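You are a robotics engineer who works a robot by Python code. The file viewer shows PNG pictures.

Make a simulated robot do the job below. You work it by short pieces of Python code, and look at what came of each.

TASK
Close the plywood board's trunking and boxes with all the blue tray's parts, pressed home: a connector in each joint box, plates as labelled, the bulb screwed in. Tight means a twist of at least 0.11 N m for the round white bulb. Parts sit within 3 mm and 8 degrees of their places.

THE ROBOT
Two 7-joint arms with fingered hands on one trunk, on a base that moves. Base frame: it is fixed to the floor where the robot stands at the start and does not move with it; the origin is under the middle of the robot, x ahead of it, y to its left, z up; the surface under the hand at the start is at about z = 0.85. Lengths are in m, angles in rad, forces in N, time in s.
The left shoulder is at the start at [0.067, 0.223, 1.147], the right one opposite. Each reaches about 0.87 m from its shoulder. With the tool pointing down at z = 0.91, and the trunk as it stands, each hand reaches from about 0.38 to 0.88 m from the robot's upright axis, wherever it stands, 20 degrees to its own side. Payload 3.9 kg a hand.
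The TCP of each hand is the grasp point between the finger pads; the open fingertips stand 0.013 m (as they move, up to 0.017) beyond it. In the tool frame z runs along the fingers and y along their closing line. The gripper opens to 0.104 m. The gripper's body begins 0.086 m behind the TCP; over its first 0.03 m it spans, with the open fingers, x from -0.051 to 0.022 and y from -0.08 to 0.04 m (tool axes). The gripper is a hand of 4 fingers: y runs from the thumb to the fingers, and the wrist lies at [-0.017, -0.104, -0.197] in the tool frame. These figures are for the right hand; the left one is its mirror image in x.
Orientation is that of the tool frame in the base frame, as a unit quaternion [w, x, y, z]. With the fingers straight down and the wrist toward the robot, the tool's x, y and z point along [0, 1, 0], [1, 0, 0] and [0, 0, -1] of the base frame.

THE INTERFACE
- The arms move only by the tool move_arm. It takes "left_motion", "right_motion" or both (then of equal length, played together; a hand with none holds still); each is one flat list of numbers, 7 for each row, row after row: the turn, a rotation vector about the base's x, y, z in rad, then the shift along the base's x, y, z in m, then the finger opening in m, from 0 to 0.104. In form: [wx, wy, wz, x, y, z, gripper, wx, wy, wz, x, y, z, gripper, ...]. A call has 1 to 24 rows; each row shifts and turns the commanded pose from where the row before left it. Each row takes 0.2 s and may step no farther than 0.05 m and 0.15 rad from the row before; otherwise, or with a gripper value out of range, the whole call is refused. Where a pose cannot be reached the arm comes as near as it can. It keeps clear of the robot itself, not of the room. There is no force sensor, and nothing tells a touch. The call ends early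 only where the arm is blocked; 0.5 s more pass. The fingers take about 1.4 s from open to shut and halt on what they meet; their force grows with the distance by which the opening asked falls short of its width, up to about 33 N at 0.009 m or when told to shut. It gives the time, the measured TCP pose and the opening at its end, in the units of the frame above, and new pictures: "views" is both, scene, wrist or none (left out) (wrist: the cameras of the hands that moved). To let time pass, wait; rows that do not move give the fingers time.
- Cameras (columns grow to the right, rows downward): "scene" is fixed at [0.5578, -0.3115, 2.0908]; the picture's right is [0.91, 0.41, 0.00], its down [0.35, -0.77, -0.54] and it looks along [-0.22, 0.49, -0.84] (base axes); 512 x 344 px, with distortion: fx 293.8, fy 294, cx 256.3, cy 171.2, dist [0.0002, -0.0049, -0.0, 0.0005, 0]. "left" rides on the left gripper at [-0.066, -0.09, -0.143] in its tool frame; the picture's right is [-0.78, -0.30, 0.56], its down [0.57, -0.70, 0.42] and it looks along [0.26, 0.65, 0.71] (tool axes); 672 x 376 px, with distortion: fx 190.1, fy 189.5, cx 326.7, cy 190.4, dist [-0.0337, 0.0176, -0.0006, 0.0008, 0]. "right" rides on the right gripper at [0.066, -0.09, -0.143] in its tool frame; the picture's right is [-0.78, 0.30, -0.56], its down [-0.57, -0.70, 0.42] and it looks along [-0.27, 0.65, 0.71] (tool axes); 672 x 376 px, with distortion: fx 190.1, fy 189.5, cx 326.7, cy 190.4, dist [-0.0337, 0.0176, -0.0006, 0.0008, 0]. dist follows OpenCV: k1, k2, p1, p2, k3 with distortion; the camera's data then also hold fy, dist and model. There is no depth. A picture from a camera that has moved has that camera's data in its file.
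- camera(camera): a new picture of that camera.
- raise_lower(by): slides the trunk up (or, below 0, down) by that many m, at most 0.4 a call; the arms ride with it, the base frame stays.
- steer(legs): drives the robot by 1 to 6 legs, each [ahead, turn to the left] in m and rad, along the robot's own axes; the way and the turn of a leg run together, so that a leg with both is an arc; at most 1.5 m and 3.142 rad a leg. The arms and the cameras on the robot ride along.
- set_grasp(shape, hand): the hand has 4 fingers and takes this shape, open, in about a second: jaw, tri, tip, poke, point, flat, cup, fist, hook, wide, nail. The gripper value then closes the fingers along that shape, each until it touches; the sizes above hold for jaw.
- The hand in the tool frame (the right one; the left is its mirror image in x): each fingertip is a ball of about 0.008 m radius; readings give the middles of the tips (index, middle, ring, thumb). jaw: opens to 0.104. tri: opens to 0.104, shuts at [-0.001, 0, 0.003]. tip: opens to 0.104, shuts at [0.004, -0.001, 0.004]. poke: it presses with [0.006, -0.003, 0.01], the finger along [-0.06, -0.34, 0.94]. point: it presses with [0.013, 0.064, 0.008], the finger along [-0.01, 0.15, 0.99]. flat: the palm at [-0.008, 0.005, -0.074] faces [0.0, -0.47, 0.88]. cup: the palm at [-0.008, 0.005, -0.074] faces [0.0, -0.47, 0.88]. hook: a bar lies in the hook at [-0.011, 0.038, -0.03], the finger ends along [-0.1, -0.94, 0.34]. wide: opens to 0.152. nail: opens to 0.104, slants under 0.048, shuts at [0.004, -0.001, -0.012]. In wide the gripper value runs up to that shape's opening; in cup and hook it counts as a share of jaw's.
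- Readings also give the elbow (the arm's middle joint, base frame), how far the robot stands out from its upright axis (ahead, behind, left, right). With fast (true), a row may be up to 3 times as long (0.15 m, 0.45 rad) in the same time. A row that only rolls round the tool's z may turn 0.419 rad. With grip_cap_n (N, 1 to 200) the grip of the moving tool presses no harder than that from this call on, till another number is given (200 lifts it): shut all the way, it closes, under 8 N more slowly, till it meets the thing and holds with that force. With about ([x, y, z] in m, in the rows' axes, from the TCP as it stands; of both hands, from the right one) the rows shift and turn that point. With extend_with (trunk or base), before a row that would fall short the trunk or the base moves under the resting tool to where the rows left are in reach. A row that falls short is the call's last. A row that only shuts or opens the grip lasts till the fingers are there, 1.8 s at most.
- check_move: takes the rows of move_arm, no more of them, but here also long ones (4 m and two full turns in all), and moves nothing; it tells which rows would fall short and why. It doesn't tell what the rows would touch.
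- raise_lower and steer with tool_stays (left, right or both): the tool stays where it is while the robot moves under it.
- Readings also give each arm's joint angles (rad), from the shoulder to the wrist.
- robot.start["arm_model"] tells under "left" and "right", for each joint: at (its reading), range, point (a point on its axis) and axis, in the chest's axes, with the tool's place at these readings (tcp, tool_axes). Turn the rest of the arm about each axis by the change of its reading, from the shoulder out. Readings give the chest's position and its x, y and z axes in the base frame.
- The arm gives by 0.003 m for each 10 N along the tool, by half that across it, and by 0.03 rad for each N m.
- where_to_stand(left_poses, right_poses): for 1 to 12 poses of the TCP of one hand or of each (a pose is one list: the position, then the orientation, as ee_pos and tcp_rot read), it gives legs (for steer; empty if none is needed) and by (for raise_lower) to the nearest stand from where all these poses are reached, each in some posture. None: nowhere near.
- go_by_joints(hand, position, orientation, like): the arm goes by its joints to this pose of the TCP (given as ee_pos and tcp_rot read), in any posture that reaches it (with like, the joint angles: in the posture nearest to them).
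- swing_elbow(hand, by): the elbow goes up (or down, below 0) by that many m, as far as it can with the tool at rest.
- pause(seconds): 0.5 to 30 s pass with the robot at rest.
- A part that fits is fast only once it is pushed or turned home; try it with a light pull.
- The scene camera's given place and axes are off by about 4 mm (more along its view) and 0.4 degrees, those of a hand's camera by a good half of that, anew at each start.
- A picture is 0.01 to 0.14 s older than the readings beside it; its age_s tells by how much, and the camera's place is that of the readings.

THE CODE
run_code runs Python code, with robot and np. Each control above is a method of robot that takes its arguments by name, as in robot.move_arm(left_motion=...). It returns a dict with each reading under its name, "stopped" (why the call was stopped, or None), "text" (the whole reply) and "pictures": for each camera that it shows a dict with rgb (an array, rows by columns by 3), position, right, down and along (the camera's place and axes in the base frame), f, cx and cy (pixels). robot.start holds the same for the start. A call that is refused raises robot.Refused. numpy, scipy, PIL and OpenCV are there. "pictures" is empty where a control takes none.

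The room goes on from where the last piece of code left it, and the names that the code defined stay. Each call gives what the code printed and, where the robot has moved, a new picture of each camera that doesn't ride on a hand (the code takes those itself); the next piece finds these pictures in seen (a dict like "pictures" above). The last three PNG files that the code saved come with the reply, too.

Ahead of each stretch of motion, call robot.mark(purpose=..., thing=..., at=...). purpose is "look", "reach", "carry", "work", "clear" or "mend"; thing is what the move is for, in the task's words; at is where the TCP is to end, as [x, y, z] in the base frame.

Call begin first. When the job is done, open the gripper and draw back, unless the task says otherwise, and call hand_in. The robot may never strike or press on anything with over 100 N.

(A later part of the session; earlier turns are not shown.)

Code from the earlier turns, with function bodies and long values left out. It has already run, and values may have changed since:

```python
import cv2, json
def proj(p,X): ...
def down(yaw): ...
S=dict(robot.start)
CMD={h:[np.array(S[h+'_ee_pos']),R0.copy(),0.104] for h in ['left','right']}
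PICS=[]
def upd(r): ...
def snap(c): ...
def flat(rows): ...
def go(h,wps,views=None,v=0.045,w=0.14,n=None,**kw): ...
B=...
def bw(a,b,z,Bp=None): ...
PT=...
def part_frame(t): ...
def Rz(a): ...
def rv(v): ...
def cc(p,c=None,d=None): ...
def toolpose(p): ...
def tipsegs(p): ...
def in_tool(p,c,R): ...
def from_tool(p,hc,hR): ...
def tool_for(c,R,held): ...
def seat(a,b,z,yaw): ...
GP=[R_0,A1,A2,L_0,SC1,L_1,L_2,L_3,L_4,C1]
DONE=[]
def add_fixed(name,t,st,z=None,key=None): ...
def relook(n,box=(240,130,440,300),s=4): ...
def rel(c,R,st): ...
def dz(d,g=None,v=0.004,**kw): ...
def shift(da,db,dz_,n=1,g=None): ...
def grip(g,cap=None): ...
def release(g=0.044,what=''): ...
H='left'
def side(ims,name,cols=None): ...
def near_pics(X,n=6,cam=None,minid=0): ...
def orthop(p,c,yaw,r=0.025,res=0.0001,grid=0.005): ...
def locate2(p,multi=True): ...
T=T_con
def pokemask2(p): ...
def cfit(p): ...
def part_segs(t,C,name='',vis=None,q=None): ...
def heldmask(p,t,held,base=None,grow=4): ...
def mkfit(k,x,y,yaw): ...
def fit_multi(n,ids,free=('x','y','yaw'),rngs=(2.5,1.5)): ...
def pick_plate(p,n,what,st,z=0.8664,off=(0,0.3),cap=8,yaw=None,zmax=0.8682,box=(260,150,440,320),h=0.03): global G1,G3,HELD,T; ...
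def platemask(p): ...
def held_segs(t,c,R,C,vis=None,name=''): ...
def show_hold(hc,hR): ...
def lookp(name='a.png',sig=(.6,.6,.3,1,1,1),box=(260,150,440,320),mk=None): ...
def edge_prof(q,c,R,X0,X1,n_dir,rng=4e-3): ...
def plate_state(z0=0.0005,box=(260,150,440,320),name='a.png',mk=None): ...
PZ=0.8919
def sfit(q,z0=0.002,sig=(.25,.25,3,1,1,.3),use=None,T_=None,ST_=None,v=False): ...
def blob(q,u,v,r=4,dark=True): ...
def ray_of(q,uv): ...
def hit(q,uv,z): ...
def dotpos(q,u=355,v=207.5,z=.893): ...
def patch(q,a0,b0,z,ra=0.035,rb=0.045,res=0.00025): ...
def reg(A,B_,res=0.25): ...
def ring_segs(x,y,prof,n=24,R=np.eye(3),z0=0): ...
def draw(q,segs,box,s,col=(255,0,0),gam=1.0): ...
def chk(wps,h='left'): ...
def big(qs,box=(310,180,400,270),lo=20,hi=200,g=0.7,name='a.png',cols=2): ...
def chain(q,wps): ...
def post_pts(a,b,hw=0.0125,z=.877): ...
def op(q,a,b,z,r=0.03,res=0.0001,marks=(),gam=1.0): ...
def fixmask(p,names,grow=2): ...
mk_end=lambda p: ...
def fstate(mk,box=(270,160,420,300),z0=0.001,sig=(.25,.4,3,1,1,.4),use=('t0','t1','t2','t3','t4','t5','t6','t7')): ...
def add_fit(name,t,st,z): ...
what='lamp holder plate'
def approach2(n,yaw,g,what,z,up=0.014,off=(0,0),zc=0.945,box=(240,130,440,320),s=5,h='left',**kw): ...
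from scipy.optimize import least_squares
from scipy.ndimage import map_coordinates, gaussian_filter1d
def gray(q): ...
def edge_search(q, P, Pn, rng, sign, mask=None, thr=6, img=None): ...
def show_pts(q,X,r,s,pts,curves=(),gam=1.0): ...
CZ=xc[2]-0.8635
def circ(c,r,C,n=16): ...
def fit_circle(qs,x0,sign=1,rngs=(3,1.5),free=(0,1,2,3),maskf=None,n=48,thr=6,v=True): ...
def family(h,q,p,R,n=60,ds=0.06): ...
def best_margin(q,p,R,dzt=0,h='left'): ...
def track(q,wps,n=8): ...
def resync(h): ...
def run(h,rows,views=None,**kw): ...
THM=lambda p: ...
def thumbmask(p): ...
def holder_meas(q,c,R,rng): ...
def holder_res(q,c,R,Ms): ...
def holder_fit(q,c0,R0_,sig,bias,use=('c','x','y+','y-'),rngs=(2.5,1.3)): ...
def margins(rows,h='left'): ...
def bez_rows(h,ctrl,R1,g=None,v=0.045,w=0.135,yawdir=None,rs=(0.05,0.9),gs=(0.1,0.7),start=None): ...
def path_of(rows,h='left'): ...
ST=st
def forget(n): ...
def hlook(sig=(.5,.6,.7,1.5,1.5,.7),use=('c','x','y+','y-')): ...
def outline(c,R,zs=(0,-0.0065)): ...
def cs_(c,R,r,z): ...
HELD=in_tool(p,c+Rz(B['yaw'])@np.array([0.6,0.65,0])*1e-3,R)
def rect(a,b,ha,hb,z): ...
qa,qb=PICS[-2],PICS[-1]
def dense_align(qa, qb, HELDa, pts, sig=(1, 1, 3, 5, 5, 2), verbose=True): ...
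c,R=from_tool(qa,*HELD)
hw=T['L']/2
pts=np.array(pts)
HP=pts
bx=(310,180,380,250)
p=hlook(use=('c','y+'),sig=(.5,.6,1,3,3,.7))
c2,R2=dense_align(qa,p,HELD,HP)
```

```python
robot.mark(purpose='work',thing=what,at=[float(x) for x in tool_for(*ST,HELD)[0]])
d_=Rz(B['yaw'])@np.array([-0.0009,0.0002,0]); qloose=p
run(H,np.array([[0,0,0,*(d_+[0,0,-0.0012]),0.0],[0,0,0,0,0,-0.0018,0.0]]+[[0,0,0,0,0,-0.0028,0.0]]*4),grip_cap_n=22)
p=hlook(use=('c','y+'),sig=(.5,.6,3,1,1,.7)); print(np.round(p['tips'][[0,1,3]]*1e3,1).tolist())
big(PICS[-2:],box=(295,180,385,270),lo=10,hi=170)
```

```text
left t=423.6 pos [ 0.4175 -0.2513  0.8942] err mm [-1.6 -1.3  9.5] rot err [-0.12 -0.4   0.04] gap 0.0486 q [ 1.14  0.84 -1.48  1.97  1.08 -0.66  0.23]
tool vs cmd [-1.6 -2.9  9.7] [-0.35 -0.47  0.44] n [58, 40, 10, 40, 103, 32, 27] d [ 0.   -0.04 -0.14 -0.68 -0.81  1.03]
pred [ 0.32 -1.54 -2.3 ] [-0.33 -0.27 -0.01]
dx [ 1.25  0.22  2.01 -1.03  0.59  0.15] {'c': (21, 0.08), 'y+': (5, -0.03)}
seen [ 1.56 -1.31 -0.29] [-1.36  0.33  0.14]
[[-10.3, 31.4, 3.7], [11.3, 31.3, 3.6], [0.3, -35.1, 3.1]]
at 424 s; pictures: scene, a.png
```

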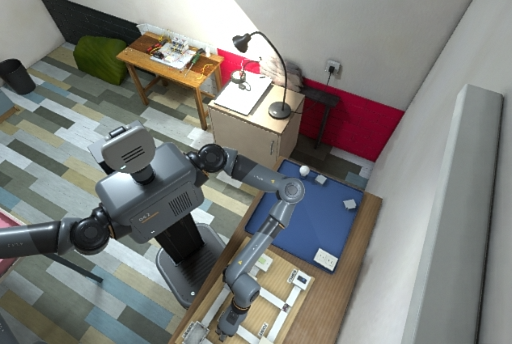

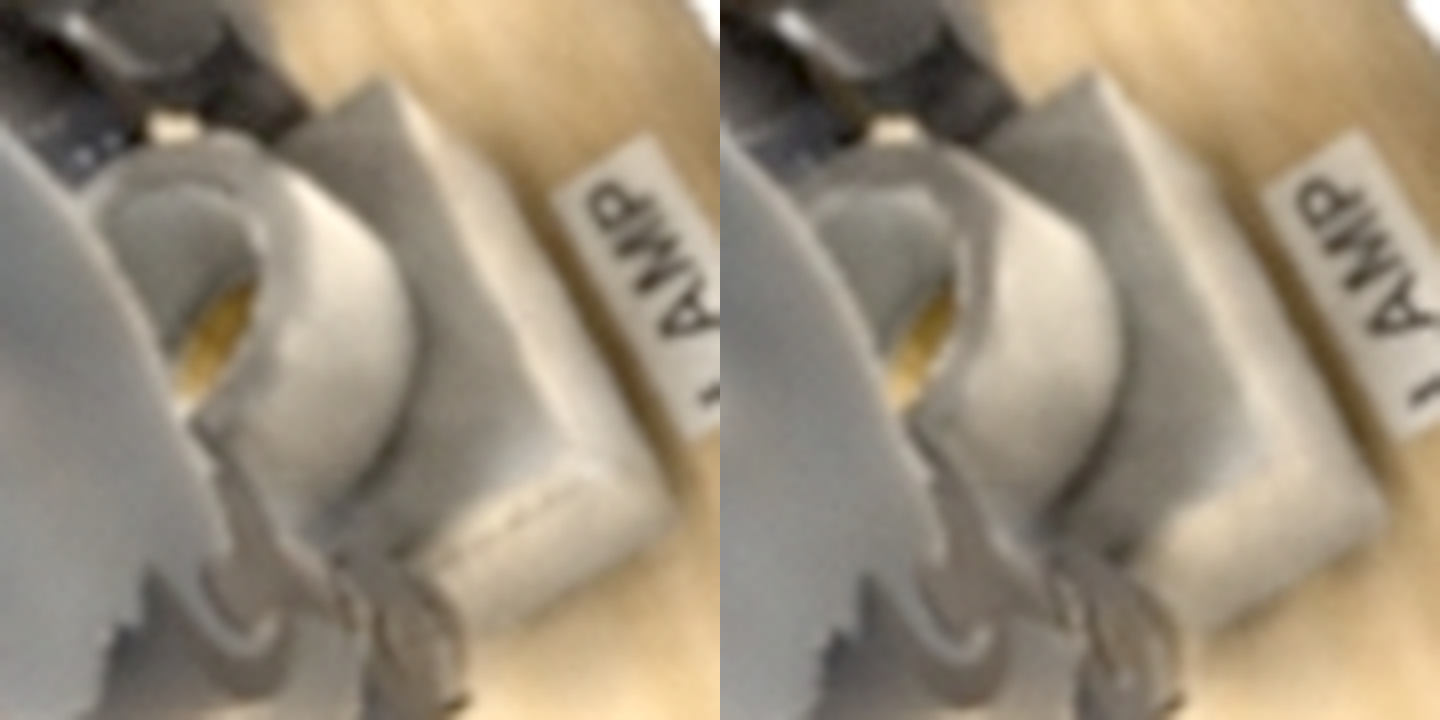

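```python
qpress=p
dz(14.2,v=0.004)
p=hlook(use=('c','y+'),sig=(.5,.6,3,1,1,.7))
def worldpatch(q,z): return patch(q,B['a3']-0.014,B['bj'],z,ra=0.02,rb=0.032,res=0.0002)
big([qloose,qpress,p],box=(295,180,385,270),lo=10,hi=170)
lab=lambda q: patch(q,B['a3']-0.046,B['bj'],.861,ra=0.008,rb=0.02)
col=lambda q: patch(q,B['a3']-0.018,B['bj'],.8932,ra=0.009,rb=0.02)
for q in (qloose,p):
    s1,c1_=reg(lab(qpress),lab(q)); s2,c2_=reg(col(qpress),col(q)); print(q['id'],s1.round(2),s2.round(2),(s2-s1).round(2),round(c2_,2))
```

```text
left t=424.7 pos [ 0.4179 -0.2508  0.8972] err mm [-1.2 -0.8 -1.7] rot err [0.26 0.03 0.15] gap 0.0484 q [ 1.14  0.85 -1.48  1.98  1.09 -0.67  0.23]
tool vs cmd [-1.2 -1.5 -2. ] [0.16 0.   0.46] n [58, 39, 9, 50, 105, 30, 24] d [-0.04 -0.06 -0.09 -1.13 -0.09  1.12]
pred [0.44 0.02 0.16] [0.11 0.27 0.01]
dx [ 0.82  0.21  0.61 -1.4   0.48  0.17] {'c': (19, 0.13), 'y+': (5, -0.18)}
seen [1.27 0.23 0.76] [-1.3   0.75  0.18]
271 [ 0.01 -0.04] [ 0.55 -1.42] [ 0.54 -1.38] 0.94
273 [0.15 0.54] [0.27 0.49] [ 0.13 -0.05] 0.97
at 425 s; pictures: scene, a.png
```

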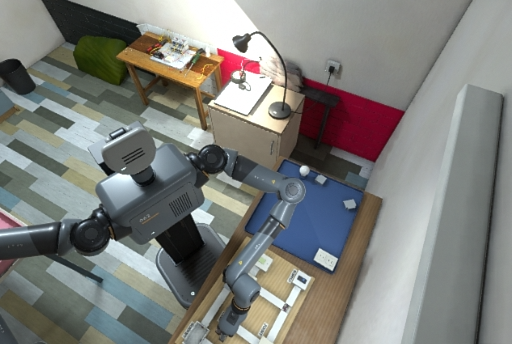

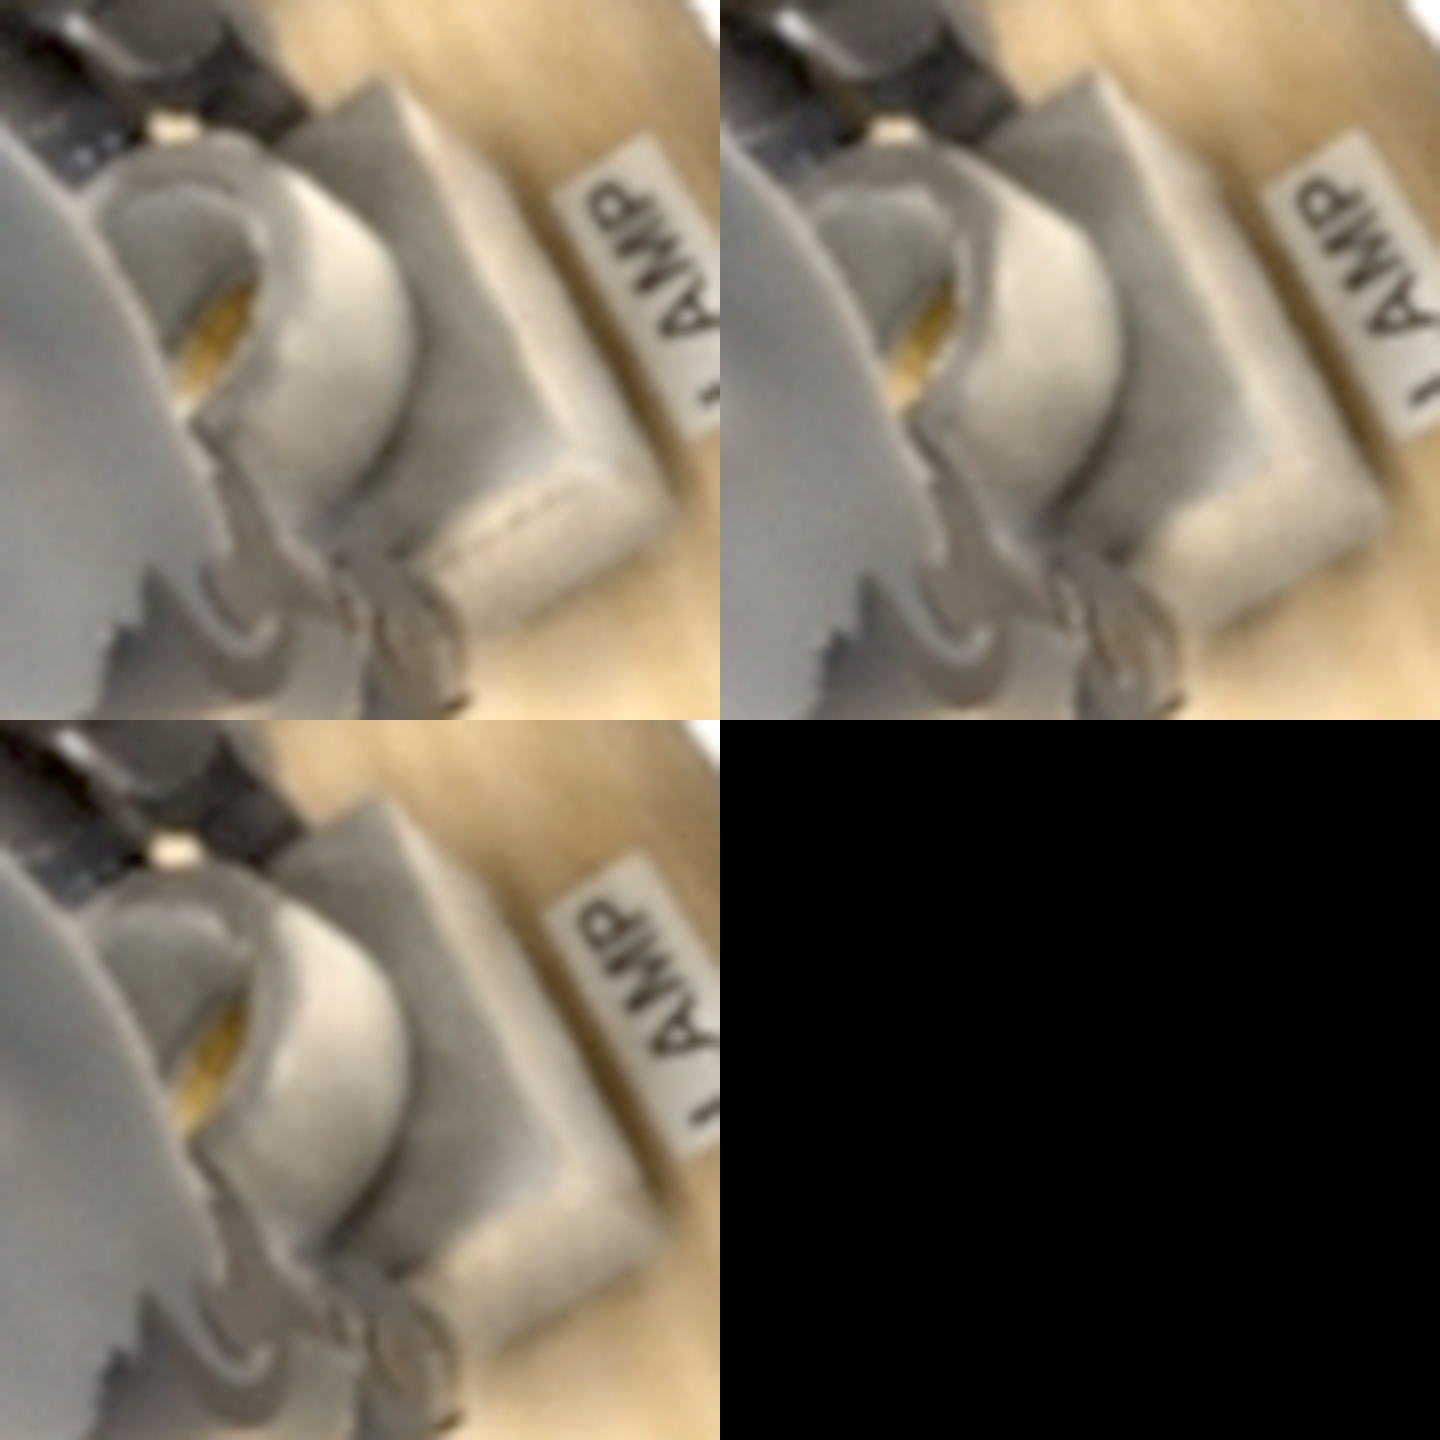

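```python
add_fixed('holder',T,ST,0.8932)
PI={q['id']:q for q in PICS}
t=PT['sock']; Xs=np.array([t['x'],t['y'],.8635]); L=near_pics(Xs,10); print(L); print(t)
```

```text
[(0.178, 146, 'left', [463.0, 145.0], [-0.086, 0.057, 0.145]), (0.178, 147, 'left', [462.0, 144.0], [-0.087, 0.057, 0.145]), (0.18, 136, 'left', [471.0, 164.0], [-0.074, 0.054, 0.156]), (0.18, 139, 'left', [490.0, 166.0], [-0.067, 0.062, 0.155]), (0.182, 140, 'left', [484.0, 162.0], [-0.073, 0.061, 0.155]), (0.185, 138, 'left', [487.0, 166.0], [-0.068, 0.062, 0.16]), (0.191, 145, 'left', [465.0, 158.0], [-0.084, 0.057, 0.162]), (0.193, 135, 'left', [467.0, 167.0], [-0.079, 0.055, 0.168]), (0.194, 143, 'left', [538.0, 134.0], [-0.069, 0.094, 0.154]), (0.195, 142, 'left', [538.0, 134.0], [-0.07, 0.095, 0.156])]
{'x': np.float64(0.6716738983678141), 'y': np.float64(0.12616531860408706), 'yaw': np.float64(-7.610205148243031), 'L': np.float64(0.0856161147097465), 'W': np.float64(0.057695749275939914), 'z': np.float64(0.8637493139106277), 'h': 0.003, 'k': 'plate', 'dn': 0.0075}
at 425 s; pictures: none, as the robot has not moved
```

```python
side([orthop(PI[146],Xs,t['yaw'],r=0.06,res=0.00016,grid=0.01),orthop(PI[139],Xs*[1,1,0]+[0,0,.861],t['yaw'],r=0.06,res=0.00016,grid=0.01)],'a.png')
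cS=bw(B['a4'],B['be'],.8864); L2=near_pics(cS,400); print([(l[0],l[1],l[2]) for l in L2[:12]])
side([orthop(PI[L2[0][1]],cS,B['yaw'],r=0.075,res=0.0002,grid=0.01),orthop(PI[273],cS,B['yaw'],r=0.075,res=0.0002,grid=0.01)],'b.png')
```

```text
[(0.171, 121, 'left'), (0.173, 122, 'left'), (0.176, 41, 'left'), (0.177, 120, 'left'), (0.178, 42, 'left'), (0.18, 40, 'left'), (0.182, 119, 'left'), (0.187, 39, 'left'), (0.195, 118, 'left'), (0.198, 38, 'left'), (0.243, 272, 'left'), (0.245, 273, 'left')]
at 425 s; pictures: a.png, b.png
```

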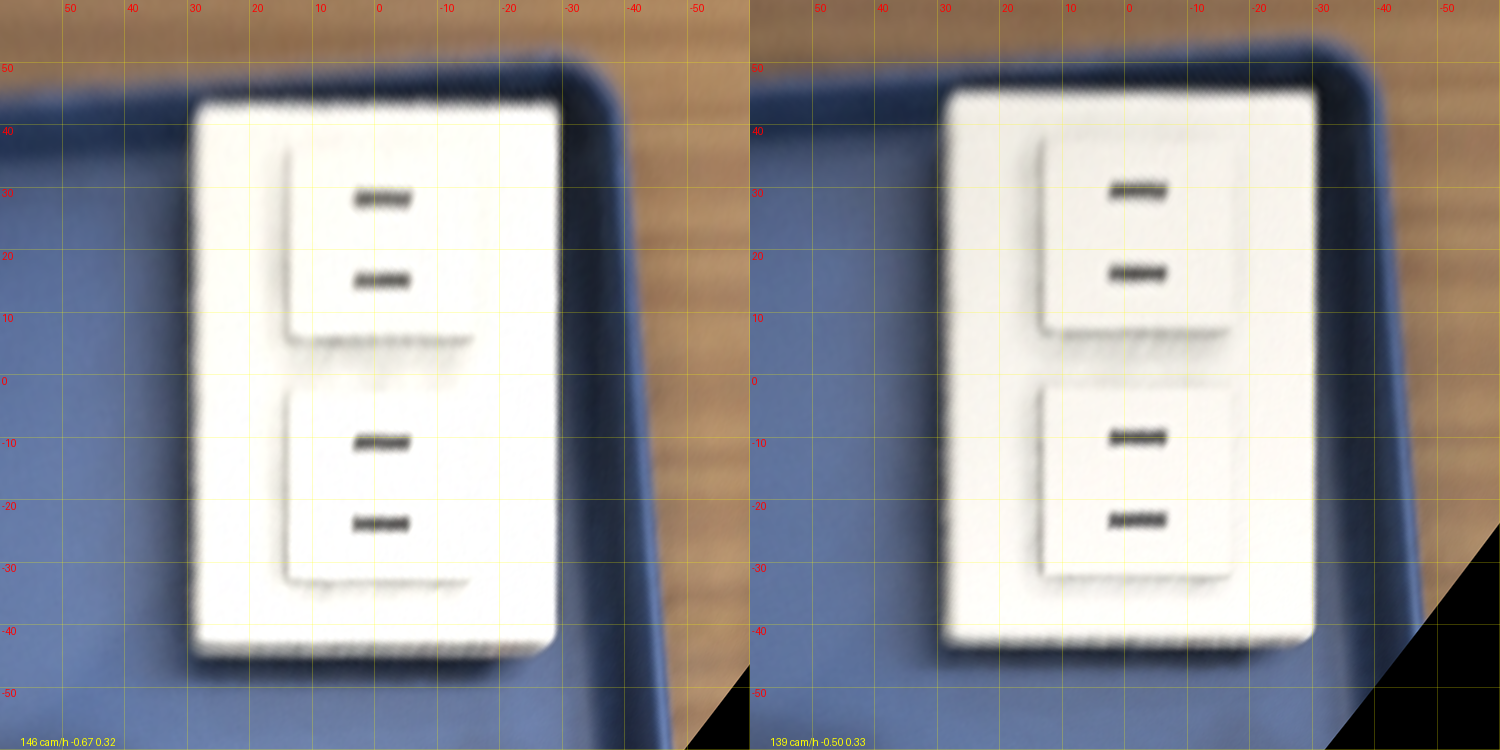

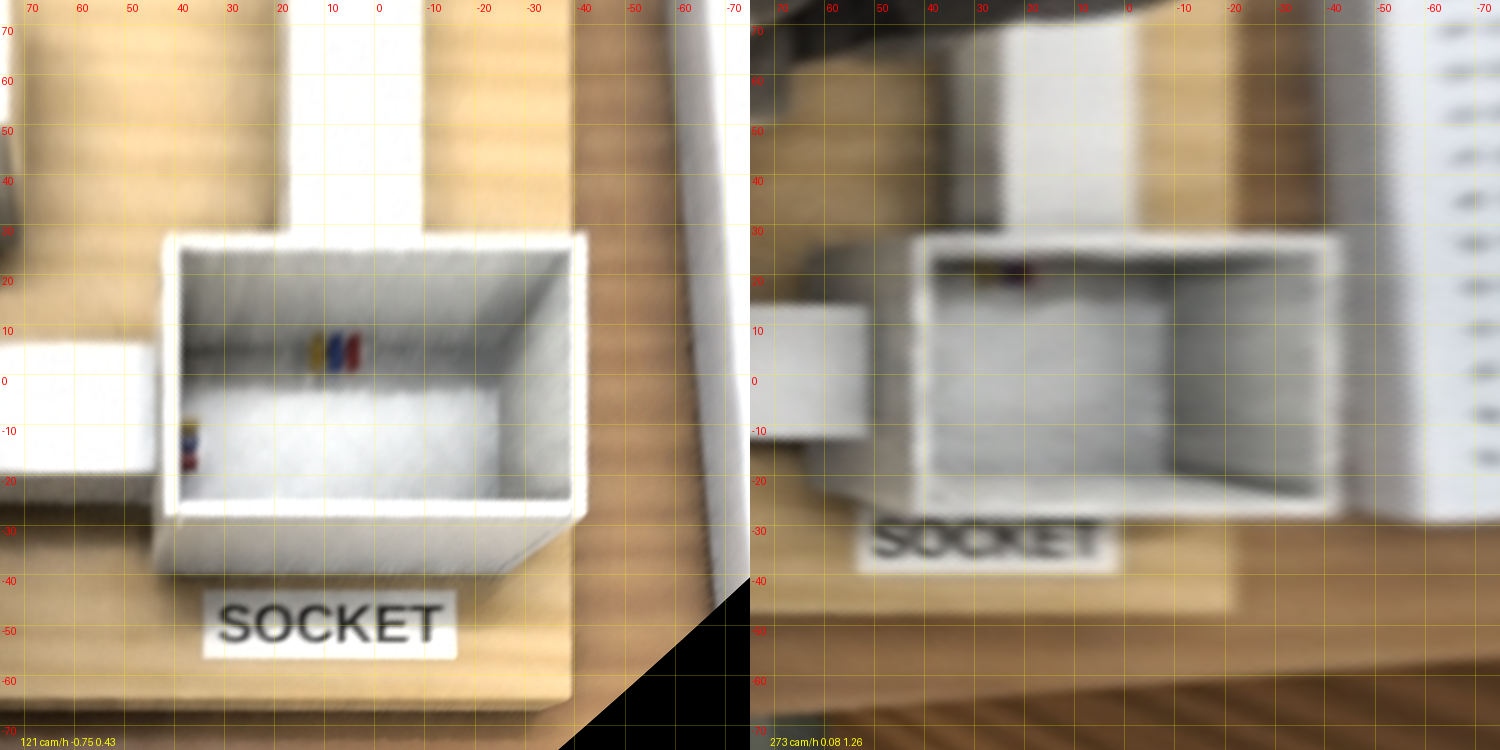

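```python
q0=np.array(S['left_joint angles']); P0=CMD['left'][0]
Pp=np.array([0.672,0.14,0.868]); Ps=bw(B['a4'],B['be'],0.896); print(Ps)
q1=chain(q0,[(P0,-98),(P0+[0,0,.07],-98),(Pp+[0,0,.08],-98),(Pp,-98)])
for y in (-8,-188):
    chain(q1,[(Pp,-98),(Pp+[0,0,.08],-98),([0.52,-0.12,.97],(y-98)/2),(Ps+[0,0,.07],y),(Ps,y)])
    chk([(P0+[0,0,.07],down(-98)),(Pp+[0,0,.08],down(-98)),(Pp,down(-98)),(Pp+[0,0,.08],down(-98)),([0.52,-0.12,.97],down((y-98)/2)),(Ps+[0,0,.07],down(y)),(Ps,down(y))])
```

```text
[ 0.32739269 -0.34027794  0.896     ]
   [(0.0, 0.42), (0.0, 0.36), (0.0, 0.56)] [ 0.78  1.36 -1.09  1.31  2.28 -1.04 -1.46] [0.4  0.34 1.22]
   [(0.0, 0.56), (0.0, 0.23), (0.0, 0.22), (0.0, 0.5)] [ 1.69  0.11 -1.86  1.73  1.04 -1.43  2.45] [ 0.39 -0.05  1.26]
every row is in reach
left fingertips at the last pose, as now bent (base frame): [[0.359, -0.354, 0.892], [0.362, -0.334, 0.892], [0.327, -0.31, 0.961], [0.292, -0.335, 0.893]]
   [(0.0, 0.56), (0.0, 0.58), (0.0, 0.48), (0.0, 0.47)] [ 1.39  0.07 -1.37  1.03  2.05 -1.46 -1.69] [ 0.39 -0.03  1.19]
every row is in reach
left fingertips at the last pose, as now bent (base frame): [[0.296, -0.326, 0.892], [0.293, -0.347, 0.892], [0.328, -0.37, 0.961], [0.363, -0.345, 0.893]]
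at 425 s; pictures: scene
```

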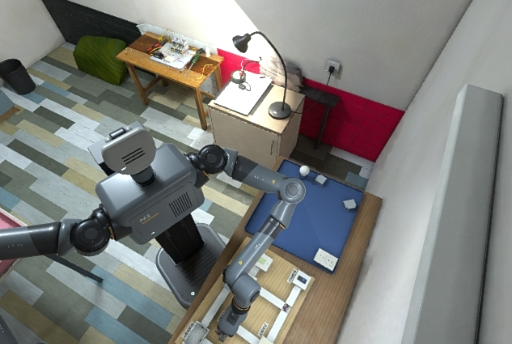

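```python
release(0.066,what)
q=snap('left'); q['skip']=tuple(DONE); q['mask']=p['mask']; locate2(q)
s1,c1_=reg(lab(qpress),lab(q)); s2,c2_=reg(col(qpress),col(q)); print('holder vs pressed',(s2-s1).round(2),round(c2_,2))
what='socket plate'
t=PT['sock']; R=down(t['yaw']-90); tgt=np.array([t['x'],t['y'],0.894])+R@np.array([-0.004,-0.0102,0]); print(tgt)
P0=CMD['left'][0]
rows=bez_rows('left',[P0+[0,0,.10],P0+[0,0,.09],[0.55,-0.08,.97],tgt+[-0.01,-0.02,.08],tgt+[0,0,.05],tgt],R,g=0.066)
print(path_of(rows).round(3)); print(robot.check_move(left_motion=flat(rows[:24]))['text'][:30],*margins(rows))
```

```text
left t=426.2 pos [ 0.4194 -0.25    0.8985] err mm [ 0.3 -0.  -0.4] rot err [ 0.48 -0.1   0.27] gap 0.066 q [ 1.14  0.85 -1.48  1.98  1.09 -0.67  0.23]
holder vs pressed [-0.03 -0.09] 0.96
[0.66905995 0.13680521 0.894     ]
[[ 0.419 -0.25   0.921]
 [ 0.426 -0.241  0.958]
 [ 0.447 -0.211  0.974]
 [ 0.47  -0.178  0.977]
 [ 0.493 -0.145  0.977]
 [ 0.515 -0.112  0.976]
 [ 0.537 -0.078  0.974]
 [ 0.559 -0.045  0.971]
 [ 0.58  -0.011  0.968]
 [ 0.601  0.023  0.963]
 [ 0.622  0.056  0.957]
 [ 0.642  0.09   0.948]
 [ 0.661  0.121  0.932]
 [ 0.669  0.136  0.908]
 [ 0.669  0.137  0.894]]
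every row is in reach
left fin [0.5, 0.43, 0.39, 0.38, 0.38, 0.4, 0.44, 0.49, 0.57, 0.65, 0.65, 0.59, 0.55, 0.54, 0.54] [ 0.86  1.42 -1.16  1.38  2.32 -1.03 -1.42]
at 426 s; pictures: scene
```

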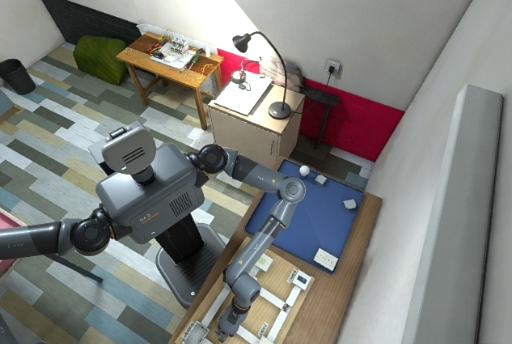

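```python
robot.mark(purpose='reach',thing=what,at=[float(tgt[0]),float(tgt[1]),0.876])
run('left',rows)
p=relook('sock',(250,140,450,320),5)
tp,tR=toolpose(p); t=PT['sock']; c,Rp=part_frame(t); print([((Rp.T@(tp+tR@p['tips'][i]-c))*1e3).round(1) for i in (0,1,3)], p['d'].round(2), [(b['o'],len(b['idx'])) for b in p['blocks']])
```

```text
left t=429.6 pos [0.6714 0.1354 0.8924] err mm [ 2.3 -1.4 -1.6] rot err [ 0.45 -0.14  0.04] gap 0.0657 q [ 0.89  1.42 -1.19  1.37  2.33 -1.03 -1.42]
sock moved -0.6 -1.0 -0.0 pts 28 tool vs cmd [ 1.3 -1.7  2.2] tips [[-10.9, 42.0, 3.6], [10.7, 41.2, 4.6], [0.2, -41.9, 3.6]]
[array([-12.8, -32.2,  28.7]), array([  8.8, -31.4,  27.8]), array([-1.9, 51.7, 29. ])] [ 0.06 -0.04 -0.04 -2.54 -1.68 -0.74] [('B', 16), ('sock', 28)]
at 430 s; pictures: scene, a.png
```

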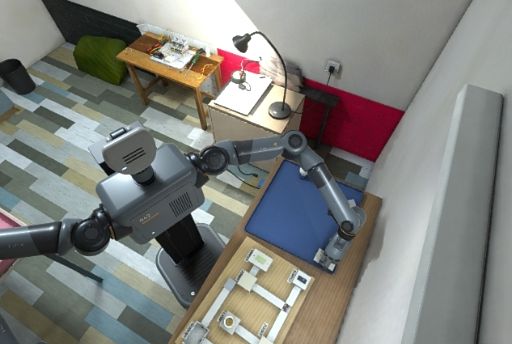

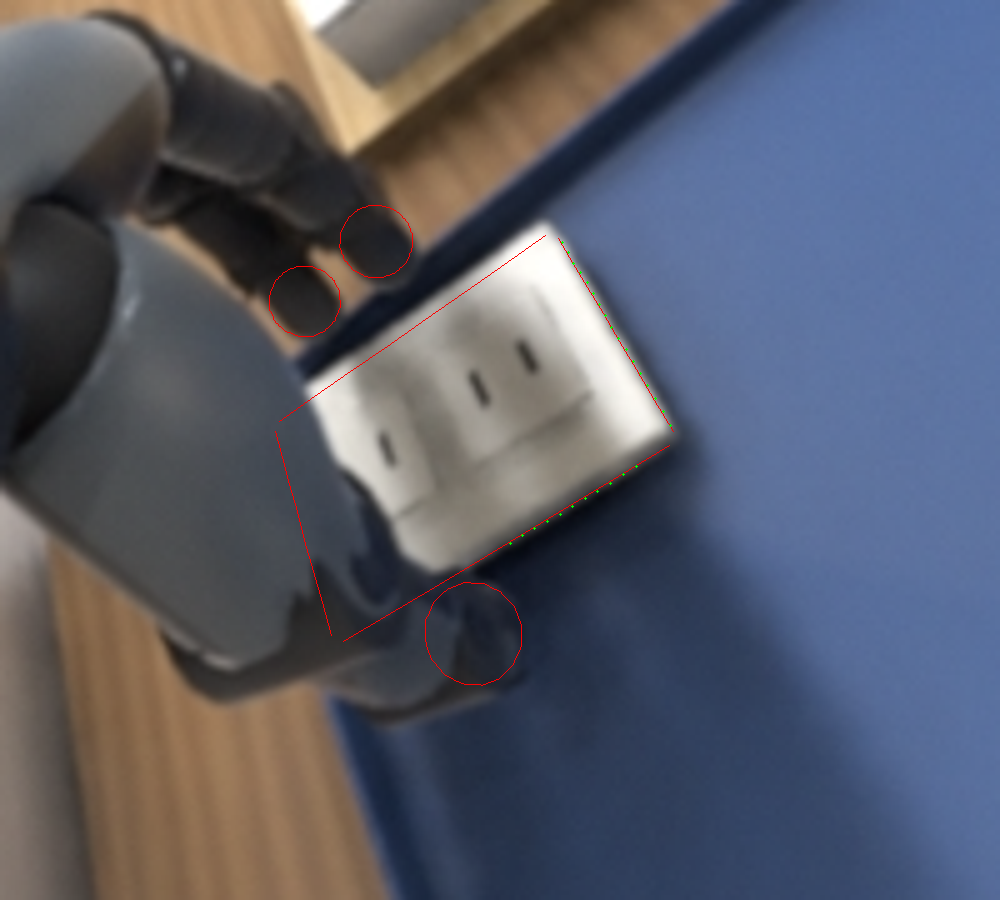

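```python
def slot_blob(q,c,R,X,hl=0.007,hw_=0.004,res=0.0002):
    aa,bb=np.meshgrid(np.arange(-hw_,hw_+1e-9,res),np.arange(-hl,hl+1e-9,res),indexing='ij')
    for it in range(3):
        W=c+(R@(np.stack([aa.ravel(),bb.ravel(),0*aa.ravel()])+np.array(X)[:,None])).T; uv=proj(cc(q),W)
        g=map_coordinates(gray(q),uv[:,::-1].T,order=3).reshape(aa.shape)
        ring=(np.abs(aa)>hw_-.0008)|(np.abs(bb)>hl-.0008); A=np.stack([1+0*aa,aa,bb],-1); k=np.linalg.lstsq(A[ring],g[ring],rcond=None)[0]; bg=A@k
        d=(bg-g)/bg; mx=d.max(); d=np.clip(d-0.4*mx,0,None); X=np.array(X)+[(d*aa).sum()/d.sum(),(d*bb).sum()/d.sum(),0]
    return proj(cc(q),(c+R@X)[None])[0],mx
SL=np.array([[x,0,0.003] for x in (-.026,-.013,.013,.026)])
PT['sock'].update(x=0.67167,y=0.12617,yaw=-7.61,z=0.8635); c,Rp=part_frame(PT['sock'])
obs=[]
for i in (146,139,143,136,135):
    for j in range(4):
        uv,mx=slot_blob(PI[i],c,Rp,SL[j]); obs.append((i,j,uv))
def res(x):
    R_=Rz(x[3]); S_=np.array([[-x[4]-x[5],0,0],[-x[4]+x[5],0,0],[x[4]-x[5],0,0],[x[4]+x[5],0,0]])
    return np.concatenate([proj(cc(PI[i]),(x[:3]+R_@S_[j])[None])[0]-uv for i,j,uv in obs])
r=least_squares(res,[c[0],c[1],.8665,-7.6,.0195,.0065],x_scale=[1e-3]*3+[1,1e-3,1e-3]); print(r.x.round(5),np.sqrt(np.mean(r.fun**2)))
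xs=r.x
```

```text
[ 6.71710e-01  1.26210e-01  8.66830e-01 -7.68614e+00  1.90100e-02
  6.37000e-03] 0.1152636170136553
at 430 s; pictures: none, as the robot has not moved
```

```python
SL=np.array([[s*xs[4]+u*xs[5],0,xs[2]-.8635] for s in (-1,1) for u in (-1,1)])
PT['sock'].update(x=xs[0],y=xs[1],yaw=xs[3],z=0.8635)
def slots_in(q,c,R):
    out=[]
    for j in range(4):
        uv0=proj(cc(q),(c+R@SL[j])[None])[0]
        if thumbmask(q)[int(uv0[1])-3:int(uv0[1])+4,int(uv0[0])-4:int(uv0[0])+4].any(): continue
        uv,mx=slot_blob(q,c,R,SL[j])
        if mx>0.3: out.append((j,uv))
    return out
def loc_slots(q,c,R):
    q['d']=np.zeros(6); O=slots_in(q,c,R)
    def res(d):
        q['d']=np.r_[0,0,0,d]; return np.r_[np.concatenate([(proj(cc(q),(c+R@SL[j])[None])[0]-uv)/0.12 for j,uv in O]),d/1.3]
    r=least_squares(res,np.zeros(3)); res(r.x); print('slots',[j for j,_ in O],'d',r.x.round(2),'res',(r.fun[:-3]*.12).round(2)); return toolpose(q)
def tips_in(q,c,R):
    tp,tR=toolpose(q); return [((R.T@(tp+tR@q['tips'][i]-c))*1e3).round(1) for i in (0,1,3)]
c,Rp=part_frame(PT['sock']); tp,tR=loc_slots(p,c,Rp); print(tp.round(4),((tp-CMD['left'][0])*1e3).round(1),tips_in(p,c,Rp))
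def poutline(t,c,R,zs=(0,-0.0065)): return [(c+R@np.array([t['L']/2*a[0],t['W']/2*a[1],z]),c+R@np.array([t['L']/2*b[0],t['W']/2*b[1],z])) for z in zs for a,b in zip([(1,1),(1,-1),(-1,-1),(-1,1)],[(1,-1),(-1,-1),(-1,1),(1,1)])]
draw(p,poutline(PT['sock'],c,Rp)+tipsegs(p),(280,165,400,285),8).save('a.png')
```

```text
slots [0, 1, 2] d [-1.05  1.05 -0.48] res [ 0.02 -0.09 -0.06  0.05  0.04  0.05]
[0.6712 0.1374 0.8939] [ 2.2  0.6 -0.1] [array([-12.7, -31. ,  26.6]), array([  8.9, -30.1,  25.7]), array([-1.9, 52.9, 27. ])]
at 430 s; pictures: a.png
```

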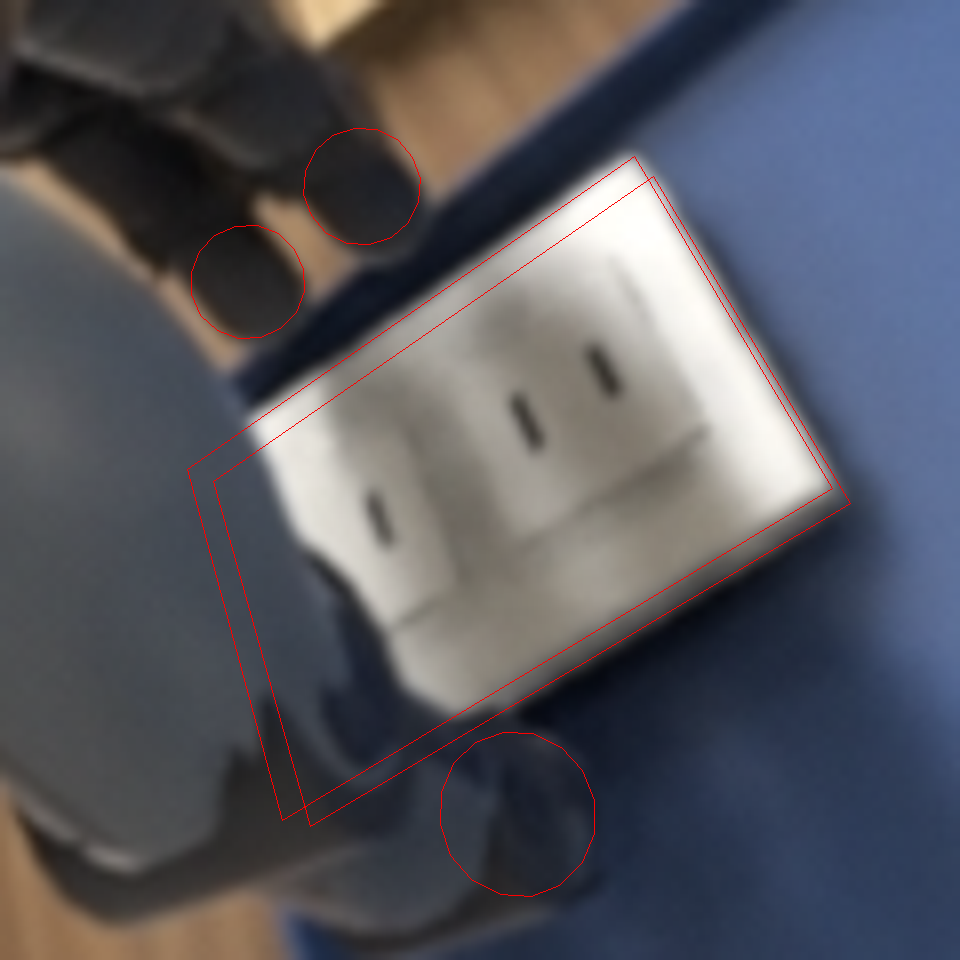

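```python
go('left',[(CMD['left'][0]+Rp@np.array([-0.001,-0.0011,-0.018]),None,None)],v=0.006)
p=snap('left'); p['d']=np.zeros(6); tp,tR=loc_slots(p,c,Rp); print(tp.round(4),((tp-CMD['left'][0])*1e3).round(1),tips_in(p,c,Rp),np.round(p['tips'][[0,1,3]]*1e3,1).tolist())
draw(p,poutline(PT['sock'],c,Rp)+tipsegs(p),(280,165,400,285),8).save('a.png')
```

```text
left t=430.9 pos [0.6686 0.1348 0.8776] err mm [ 0.7 -1.   1.6] rot err [ 0.21 -0.24  0.16] gap 0.0658 q [ 0.86  1.4  -1.19  1.36  2.32 -1.   -1.44]
slots [0, 1] d [ 0.58  0.74 -0.25] res [-0.01 -0.05  0.02  0.06]
[0.6684 0.1365 0.8764] [0.5 0.6 0.4] [array([-15.3, -32.3,   9.1]), array([  6.3, -31.4,   8.2]), array([-4.6, 51.6,  9.4])] [[-10.9, 42.0, 3.6], [10.7, 41.2, 4.6], [0.2, -41.9, 3.6]]
at 431 s; pictures: scene, a.png
```

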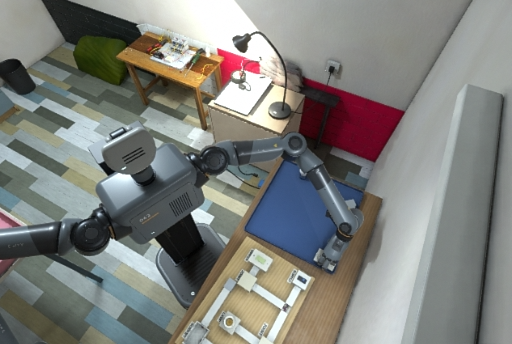

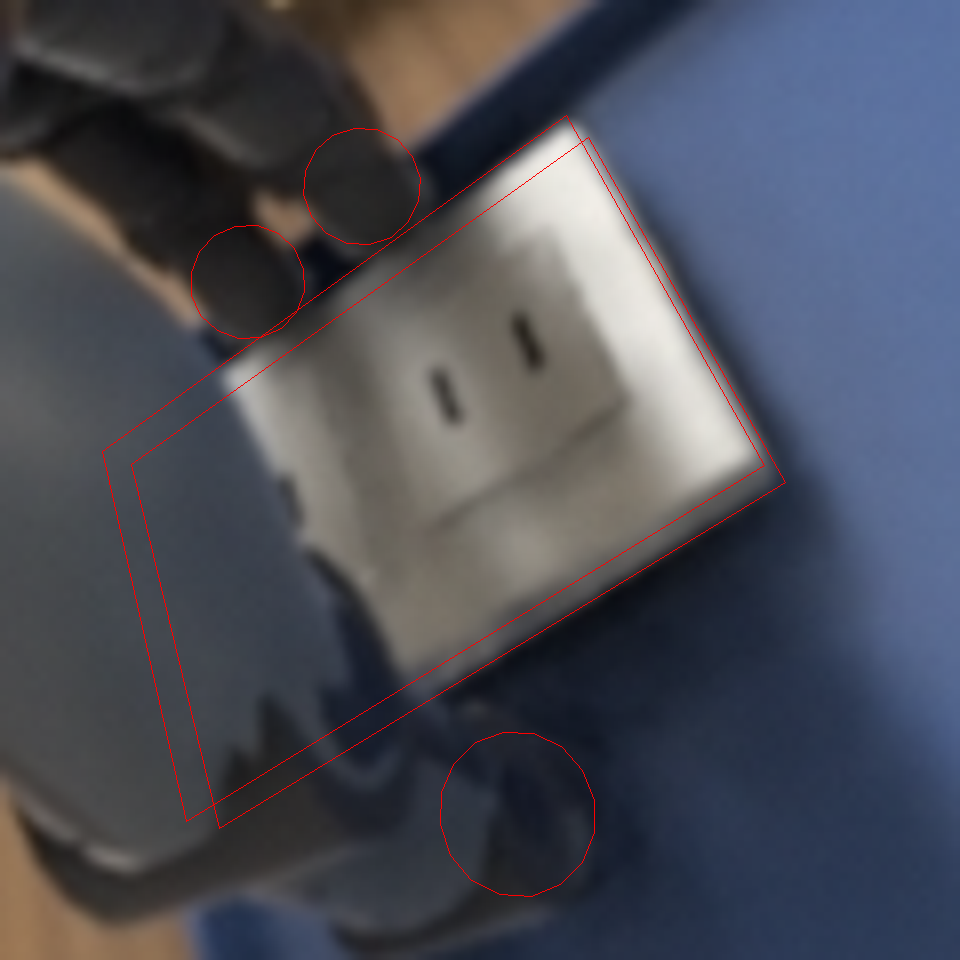

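```python
robot.mark(purpose='work',thing=what,at=[float(x) for x in CMD['left'][0]+Rp@np.array([-0.003,0.018,0])])
P0=CMD['left'][0].copy()
go('left',[(P0+Rp@np.array([-0.0005,0.002,-0.0006]),None,None),(P0+Rp@np.array([-0.003,0.018,-0.0006]),None,None)],v=0.004)
p=snap('left'); p['d']=PICS[-2]['d'].copy()*0.5; tp,tR=toolpose(p); print(tp.round(4),((tp-CMD['left'][0])*1e3).round(1),np.round(p['tips'][[0,1,3]]*1e3,1).tolist())
c_try=c+Rp@np.array([-0.003,0.017,0])
draw(p,poutline(PT['sock'],c_try,Rp)+tipsegs(p),(280,150,410,280),7).save('a.png')
```

```text
left t=432.8 pos [0.6667 0.1502 0.8785] err mm [-0.7 -3.9  3.1] rot err [-0.14 -0.34  0.16] gap 0.0666 q [ 0.84  1.42 -1.17  1.34  2.35 -1.02 -1.48]
[0.6667 0.1515 0.8773] [-0.7 -2.6  1.9] [[-10.9, 42.0, 3.6], [10.9, 42.6, 4.5], [0.2, -41.9, 3.6]]
at 433 s; pictures: scene, a.png
```

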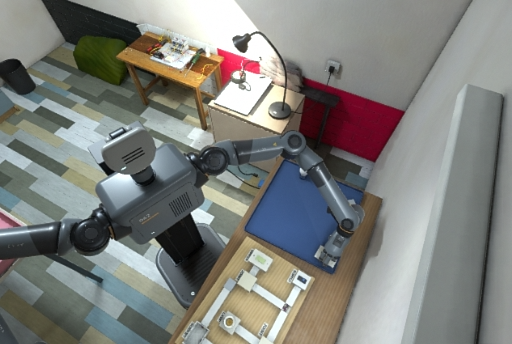

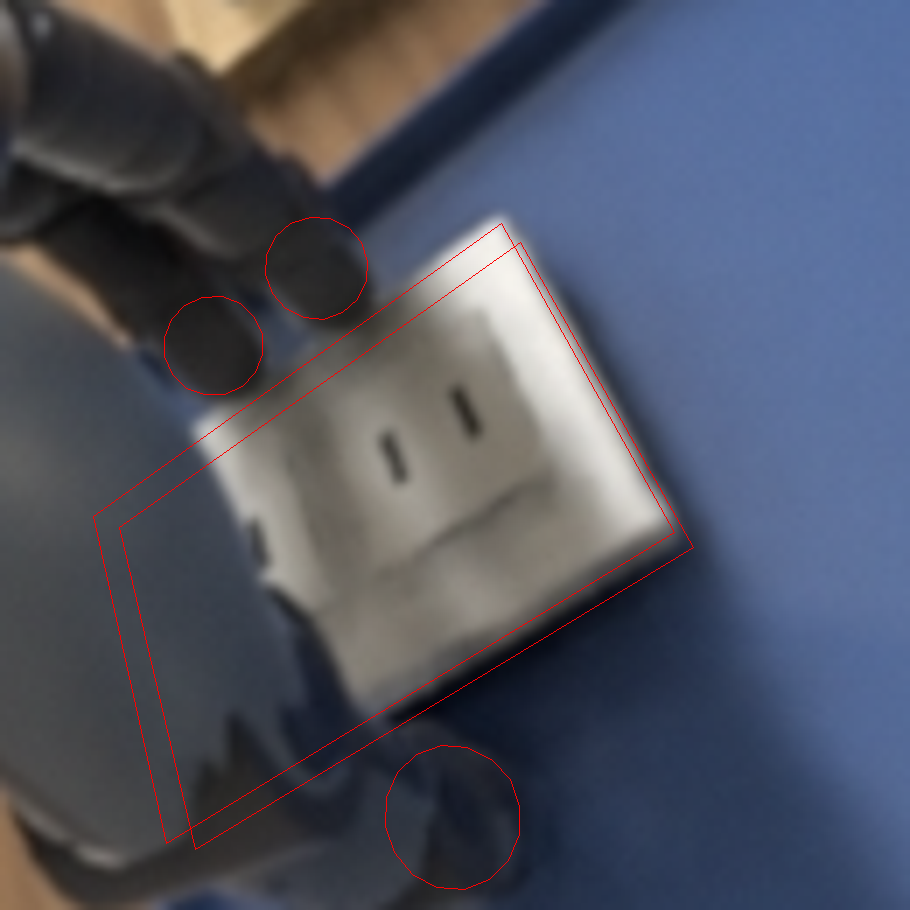

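```python
def fit_slots(q,c0,R0_,sig,edges=True,v=True):
    O=slots_in(q,c0,R0_); PR=lambda x:(c0+R0_@x[:3]*1e-3,R0_@rv(np.radians(x[3:]))); t=PT.get('sock') or T
    x=np.zeros(6)
    for it in range(2):
        c_,R_=PR(x); O=slots_in(q,c_,R_); Es=[]
        if edges:
            tR=toolpose(q)[1]; ex=np.round(R_.T@tR[:,0]); ey=np.round(R_.T@tR[:,1])
            s=np.arange(-.040,.0,.0015); Pe=ey*t['W']/2+s[:,None]*ex; m=edge_search(q,c_+Pe@R_.T,c_+(Pe+ey*.001)@R_.T,2.0,0,thumbmask(q),6); Es.append((Pe[m[:,0].astype(int)],m))
            s=np.arange(-.025,.025,.0015); Pe=-ex*t['L']/2+s[:,None]*ey; m=edge_search(q,c_+Pe@R_.T,c_+(Pe-ex*.001)@R_.T,2.0,0,thumbmask(q),6); Es.append((Pe[m[:,0].astype(int)],m))
        def res(x):
            c_,R_=PR(x); r=[(proj(cc(q),(c_+R_@SL[j])[None])[0]-uv)/0.1 for j,uv in O]
            for Pe,m in Es:
                if len(m)>5: e=((proj(cc(q),c_+Pe@R_.T)-m[:,1:3])*m[:,3:5]).sum(1); r.append((e-np.median(e))/0.35); r.append([np.median(e)/1.0])
            return np.r_[np.concatenate(r),x/np.array(sig)]
        x=least_squares(res,x,loss='soft_l1').x
    c_,R_=PR(x)
    if v: print('slots',[j for j,_ in O],'dx',x.round(2),'edges',[(len(m),round(float(np.median(((proj(cc(q),c_+Pe@R_.T)-m[:,1:3])*m[:,3:5]).sum(1))),2)) for Pe,m in Es if len(m)])
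    return c_,R_
c2,R2=fit_slots(p,c_try+Rp@np.array([0,-0.002,0]),Rp,(5,5,.02,.02,.02,4)); print(c2.round(4),np.degrees(np.arctan2(R2[1,0],R2[0,0])),tips_in(p,c2,R2)); show_hold(*in_tool(p,c2,R2))
PT['sock'].update(x=c2[0],y=c2[1],yaw=np.degrees(np.arctan2(R2[1,0],R2[0,0])))
for g_ in GP: g_['blocks']=[b for b in g_['blocks'] if b['o']!='sock']
```

```text
slots [0, 1] dx [-0.57 -0.08 -0.   -0.   -0.   -0.7 ] edges [(25, -0.01), (34, -0.48)]
[0.6702 0.1415 0.8635] -8.389586831192629 [array([-15.1, -32.8,  10.3]), array([  6.7, -33. ,   9.5]), array([-5.4, 51.3, 10.1])]
in tool [ 4.67  9.44 13.87] rot [-0.35  0.2  -0.93] k 90
at 433 s; pictures: none, as the robot has not moved
```

```python
t=PT['sock']; R=down(t['yaw']-90+0.2); tgt=np.array([t['x']-0.0005,t['y']+0.0003,0.8668]); P0=CMD['left'][0].copy()
robot.mark(purpose='reach',thing=what,at=[float(x) for x in tgt])
mid=P0+(tgt-P0)*[.85,.85,0]+[0,0,0.0005]
go('left',[(mid,R,None),(tgt,R,None)],v=0.005)
q=snap('left'); q['d']=np.zeros(6); c,Rp=part_frame(t); tp,tR=loc_slots(q,c,Rp); print(tp.round(4),((tp-CMD['left'][0])*1e3).round(1),tips_in(q,c,Rp))
draw(q,poutline(t,c,Rp)+tipsegs(q),(280,150,410,280),7).save('a.png')
```

```text
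left t=434.3 pos [0.6705 0.1432 0.8664] err mm [ 0.8  1.4 -0.4] rot err [ 0.11 -0.01  0.04] gap 0.0652 q [ 0.84  1.38 -1.17  1.31  2.33 -1.02 -1.48]
slots [0, 1] d [ 0.68 -0.79 -0.39] res [ 0.05 -0.02 -0.04  0.02]
[0.6683 0.1434 0.8669] [-1.3  1.6  0.1] [array([-12.8, -40.4,  -0.3]), array([  9. , -37.8,  -0.5]), array([-2.1, 43.5, -0. ])]
at 434 s; pictures: scene, a.png
```

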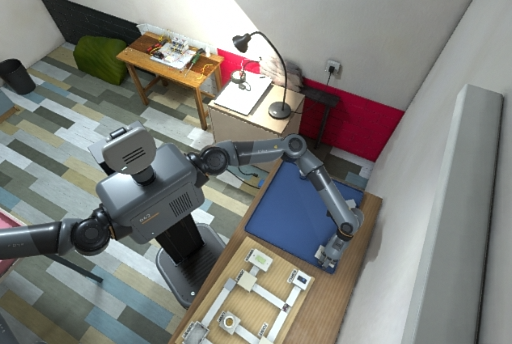

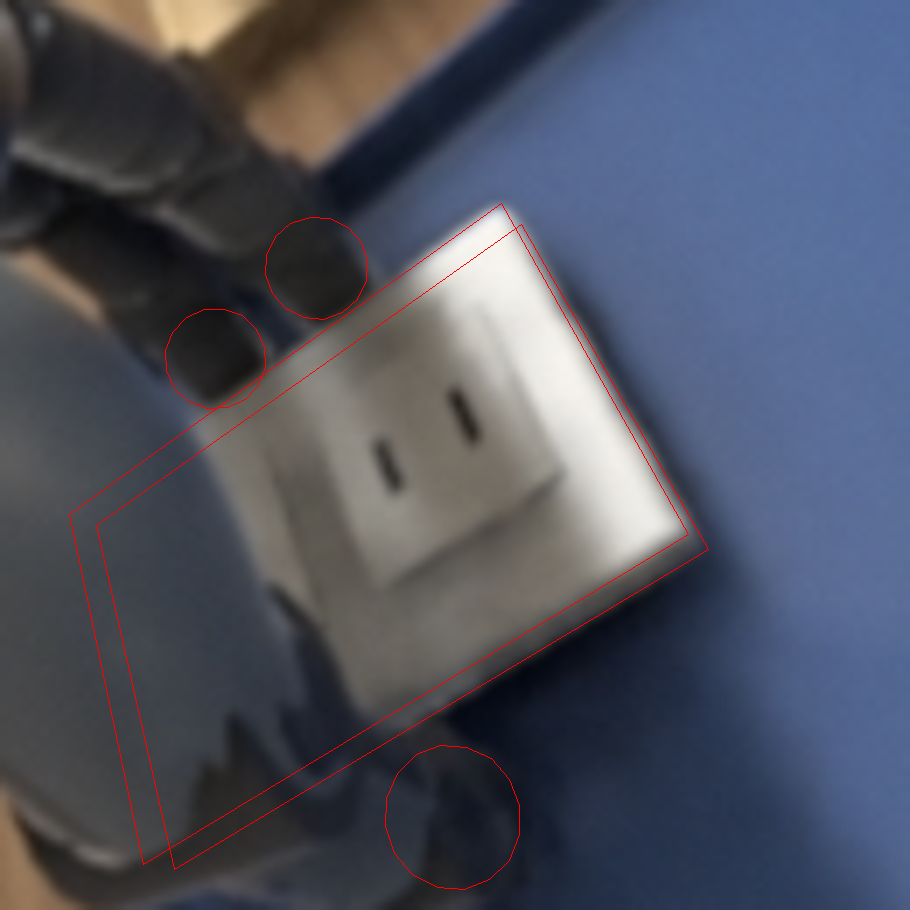

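```python
grip(0.0,8); upd(robot.pause(seconds=0.5))
G1=snap('left'); G1['d']=q['d'].copy(); T=dict(PT['sock'],h=0.0055)
c1,R1=fit_slots(G1,c,Rp,(3,4,.3,.1,.1,3)); H1=in_tool(G1,c1,R1); show_hold(*H1); print(S['left_finger_gap'],np.round(G1['tips'][[0,1,3]]*1e3,1).tolist())
st=seat(B['a4'],B['be'],PZ,90)
robot.mark(purpose='carry',thing=what,at=[float(x) for x in st[0]+[0,0,0.005]])
go('left',[(CMD['left'][0]+[-0.003,0,0.03],None,None)],v=0.01)
G3=snap('left'); G3['d']=np.zeros(6); c3,R3=fit_slots(G3,*from_tool(G3,*H1),(.4,.8,.8,1.5,1.5,.7)); HELD=in_tool(G3,c3,R3); show_hold(*HELD); print(S['left_finger_gap'],np.round(G3['tips'][[0,1,3]]*1e3,1).tolist())
side([draw(G1,poutline(T,c1,R1),(280,160,400,280),6),draw(G3,poutline(T,c3,R3),(280,160,400,280),6)],'a.png')
```

```text
left t=435.4 pos [0.6698 0.1419 0.8679] err mm [0.1 0.1 1.1] rot err [ 0.11 -0.01  0.04] gap 0.0555 q [ 0.84  1.38 -1.17  1.31  2.32 -1.02 -1.48]
slots [0, 1] dx [-0.14  1.73 -0.03 -0.01 -0.04  1.48] edges [(26, -0.2), (34, -0.59)]
in tool [ 1.78 -0.38  3.44] rot [-0.19 -0.19  1.16] k 90
0.0534 [[-10.5, 35.5, 3.7], [11.1, 35.9, 3.5], [0.5, -34.7, 2.8]]
left t=437.1 pos [0.6664 0.1431 0.8981] err mm [-0.3  1.3  1.3] rot err [ 0.22 -0.13  0.04] gap 0.0532 q [ 0.86  1.45 -1.15  1.4   2.32 -1.04 -1.43]
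slots [0, 1] dx [ 0.2   0.19 -0.01 -0.21 -0.35 -0.48] edges [(26, -0.28), (34, -0.53)]
in tool [ 1.97 -0.58  3.45] rot [ 0.17 -0.4   0.68] k 90
0.0532 [[-10.5, 35.5, 3.7], [11.1, 35.9, 3.5], [0.5, -34.7, 2.8]]
at 437 s; pictures: scene, a.png
```

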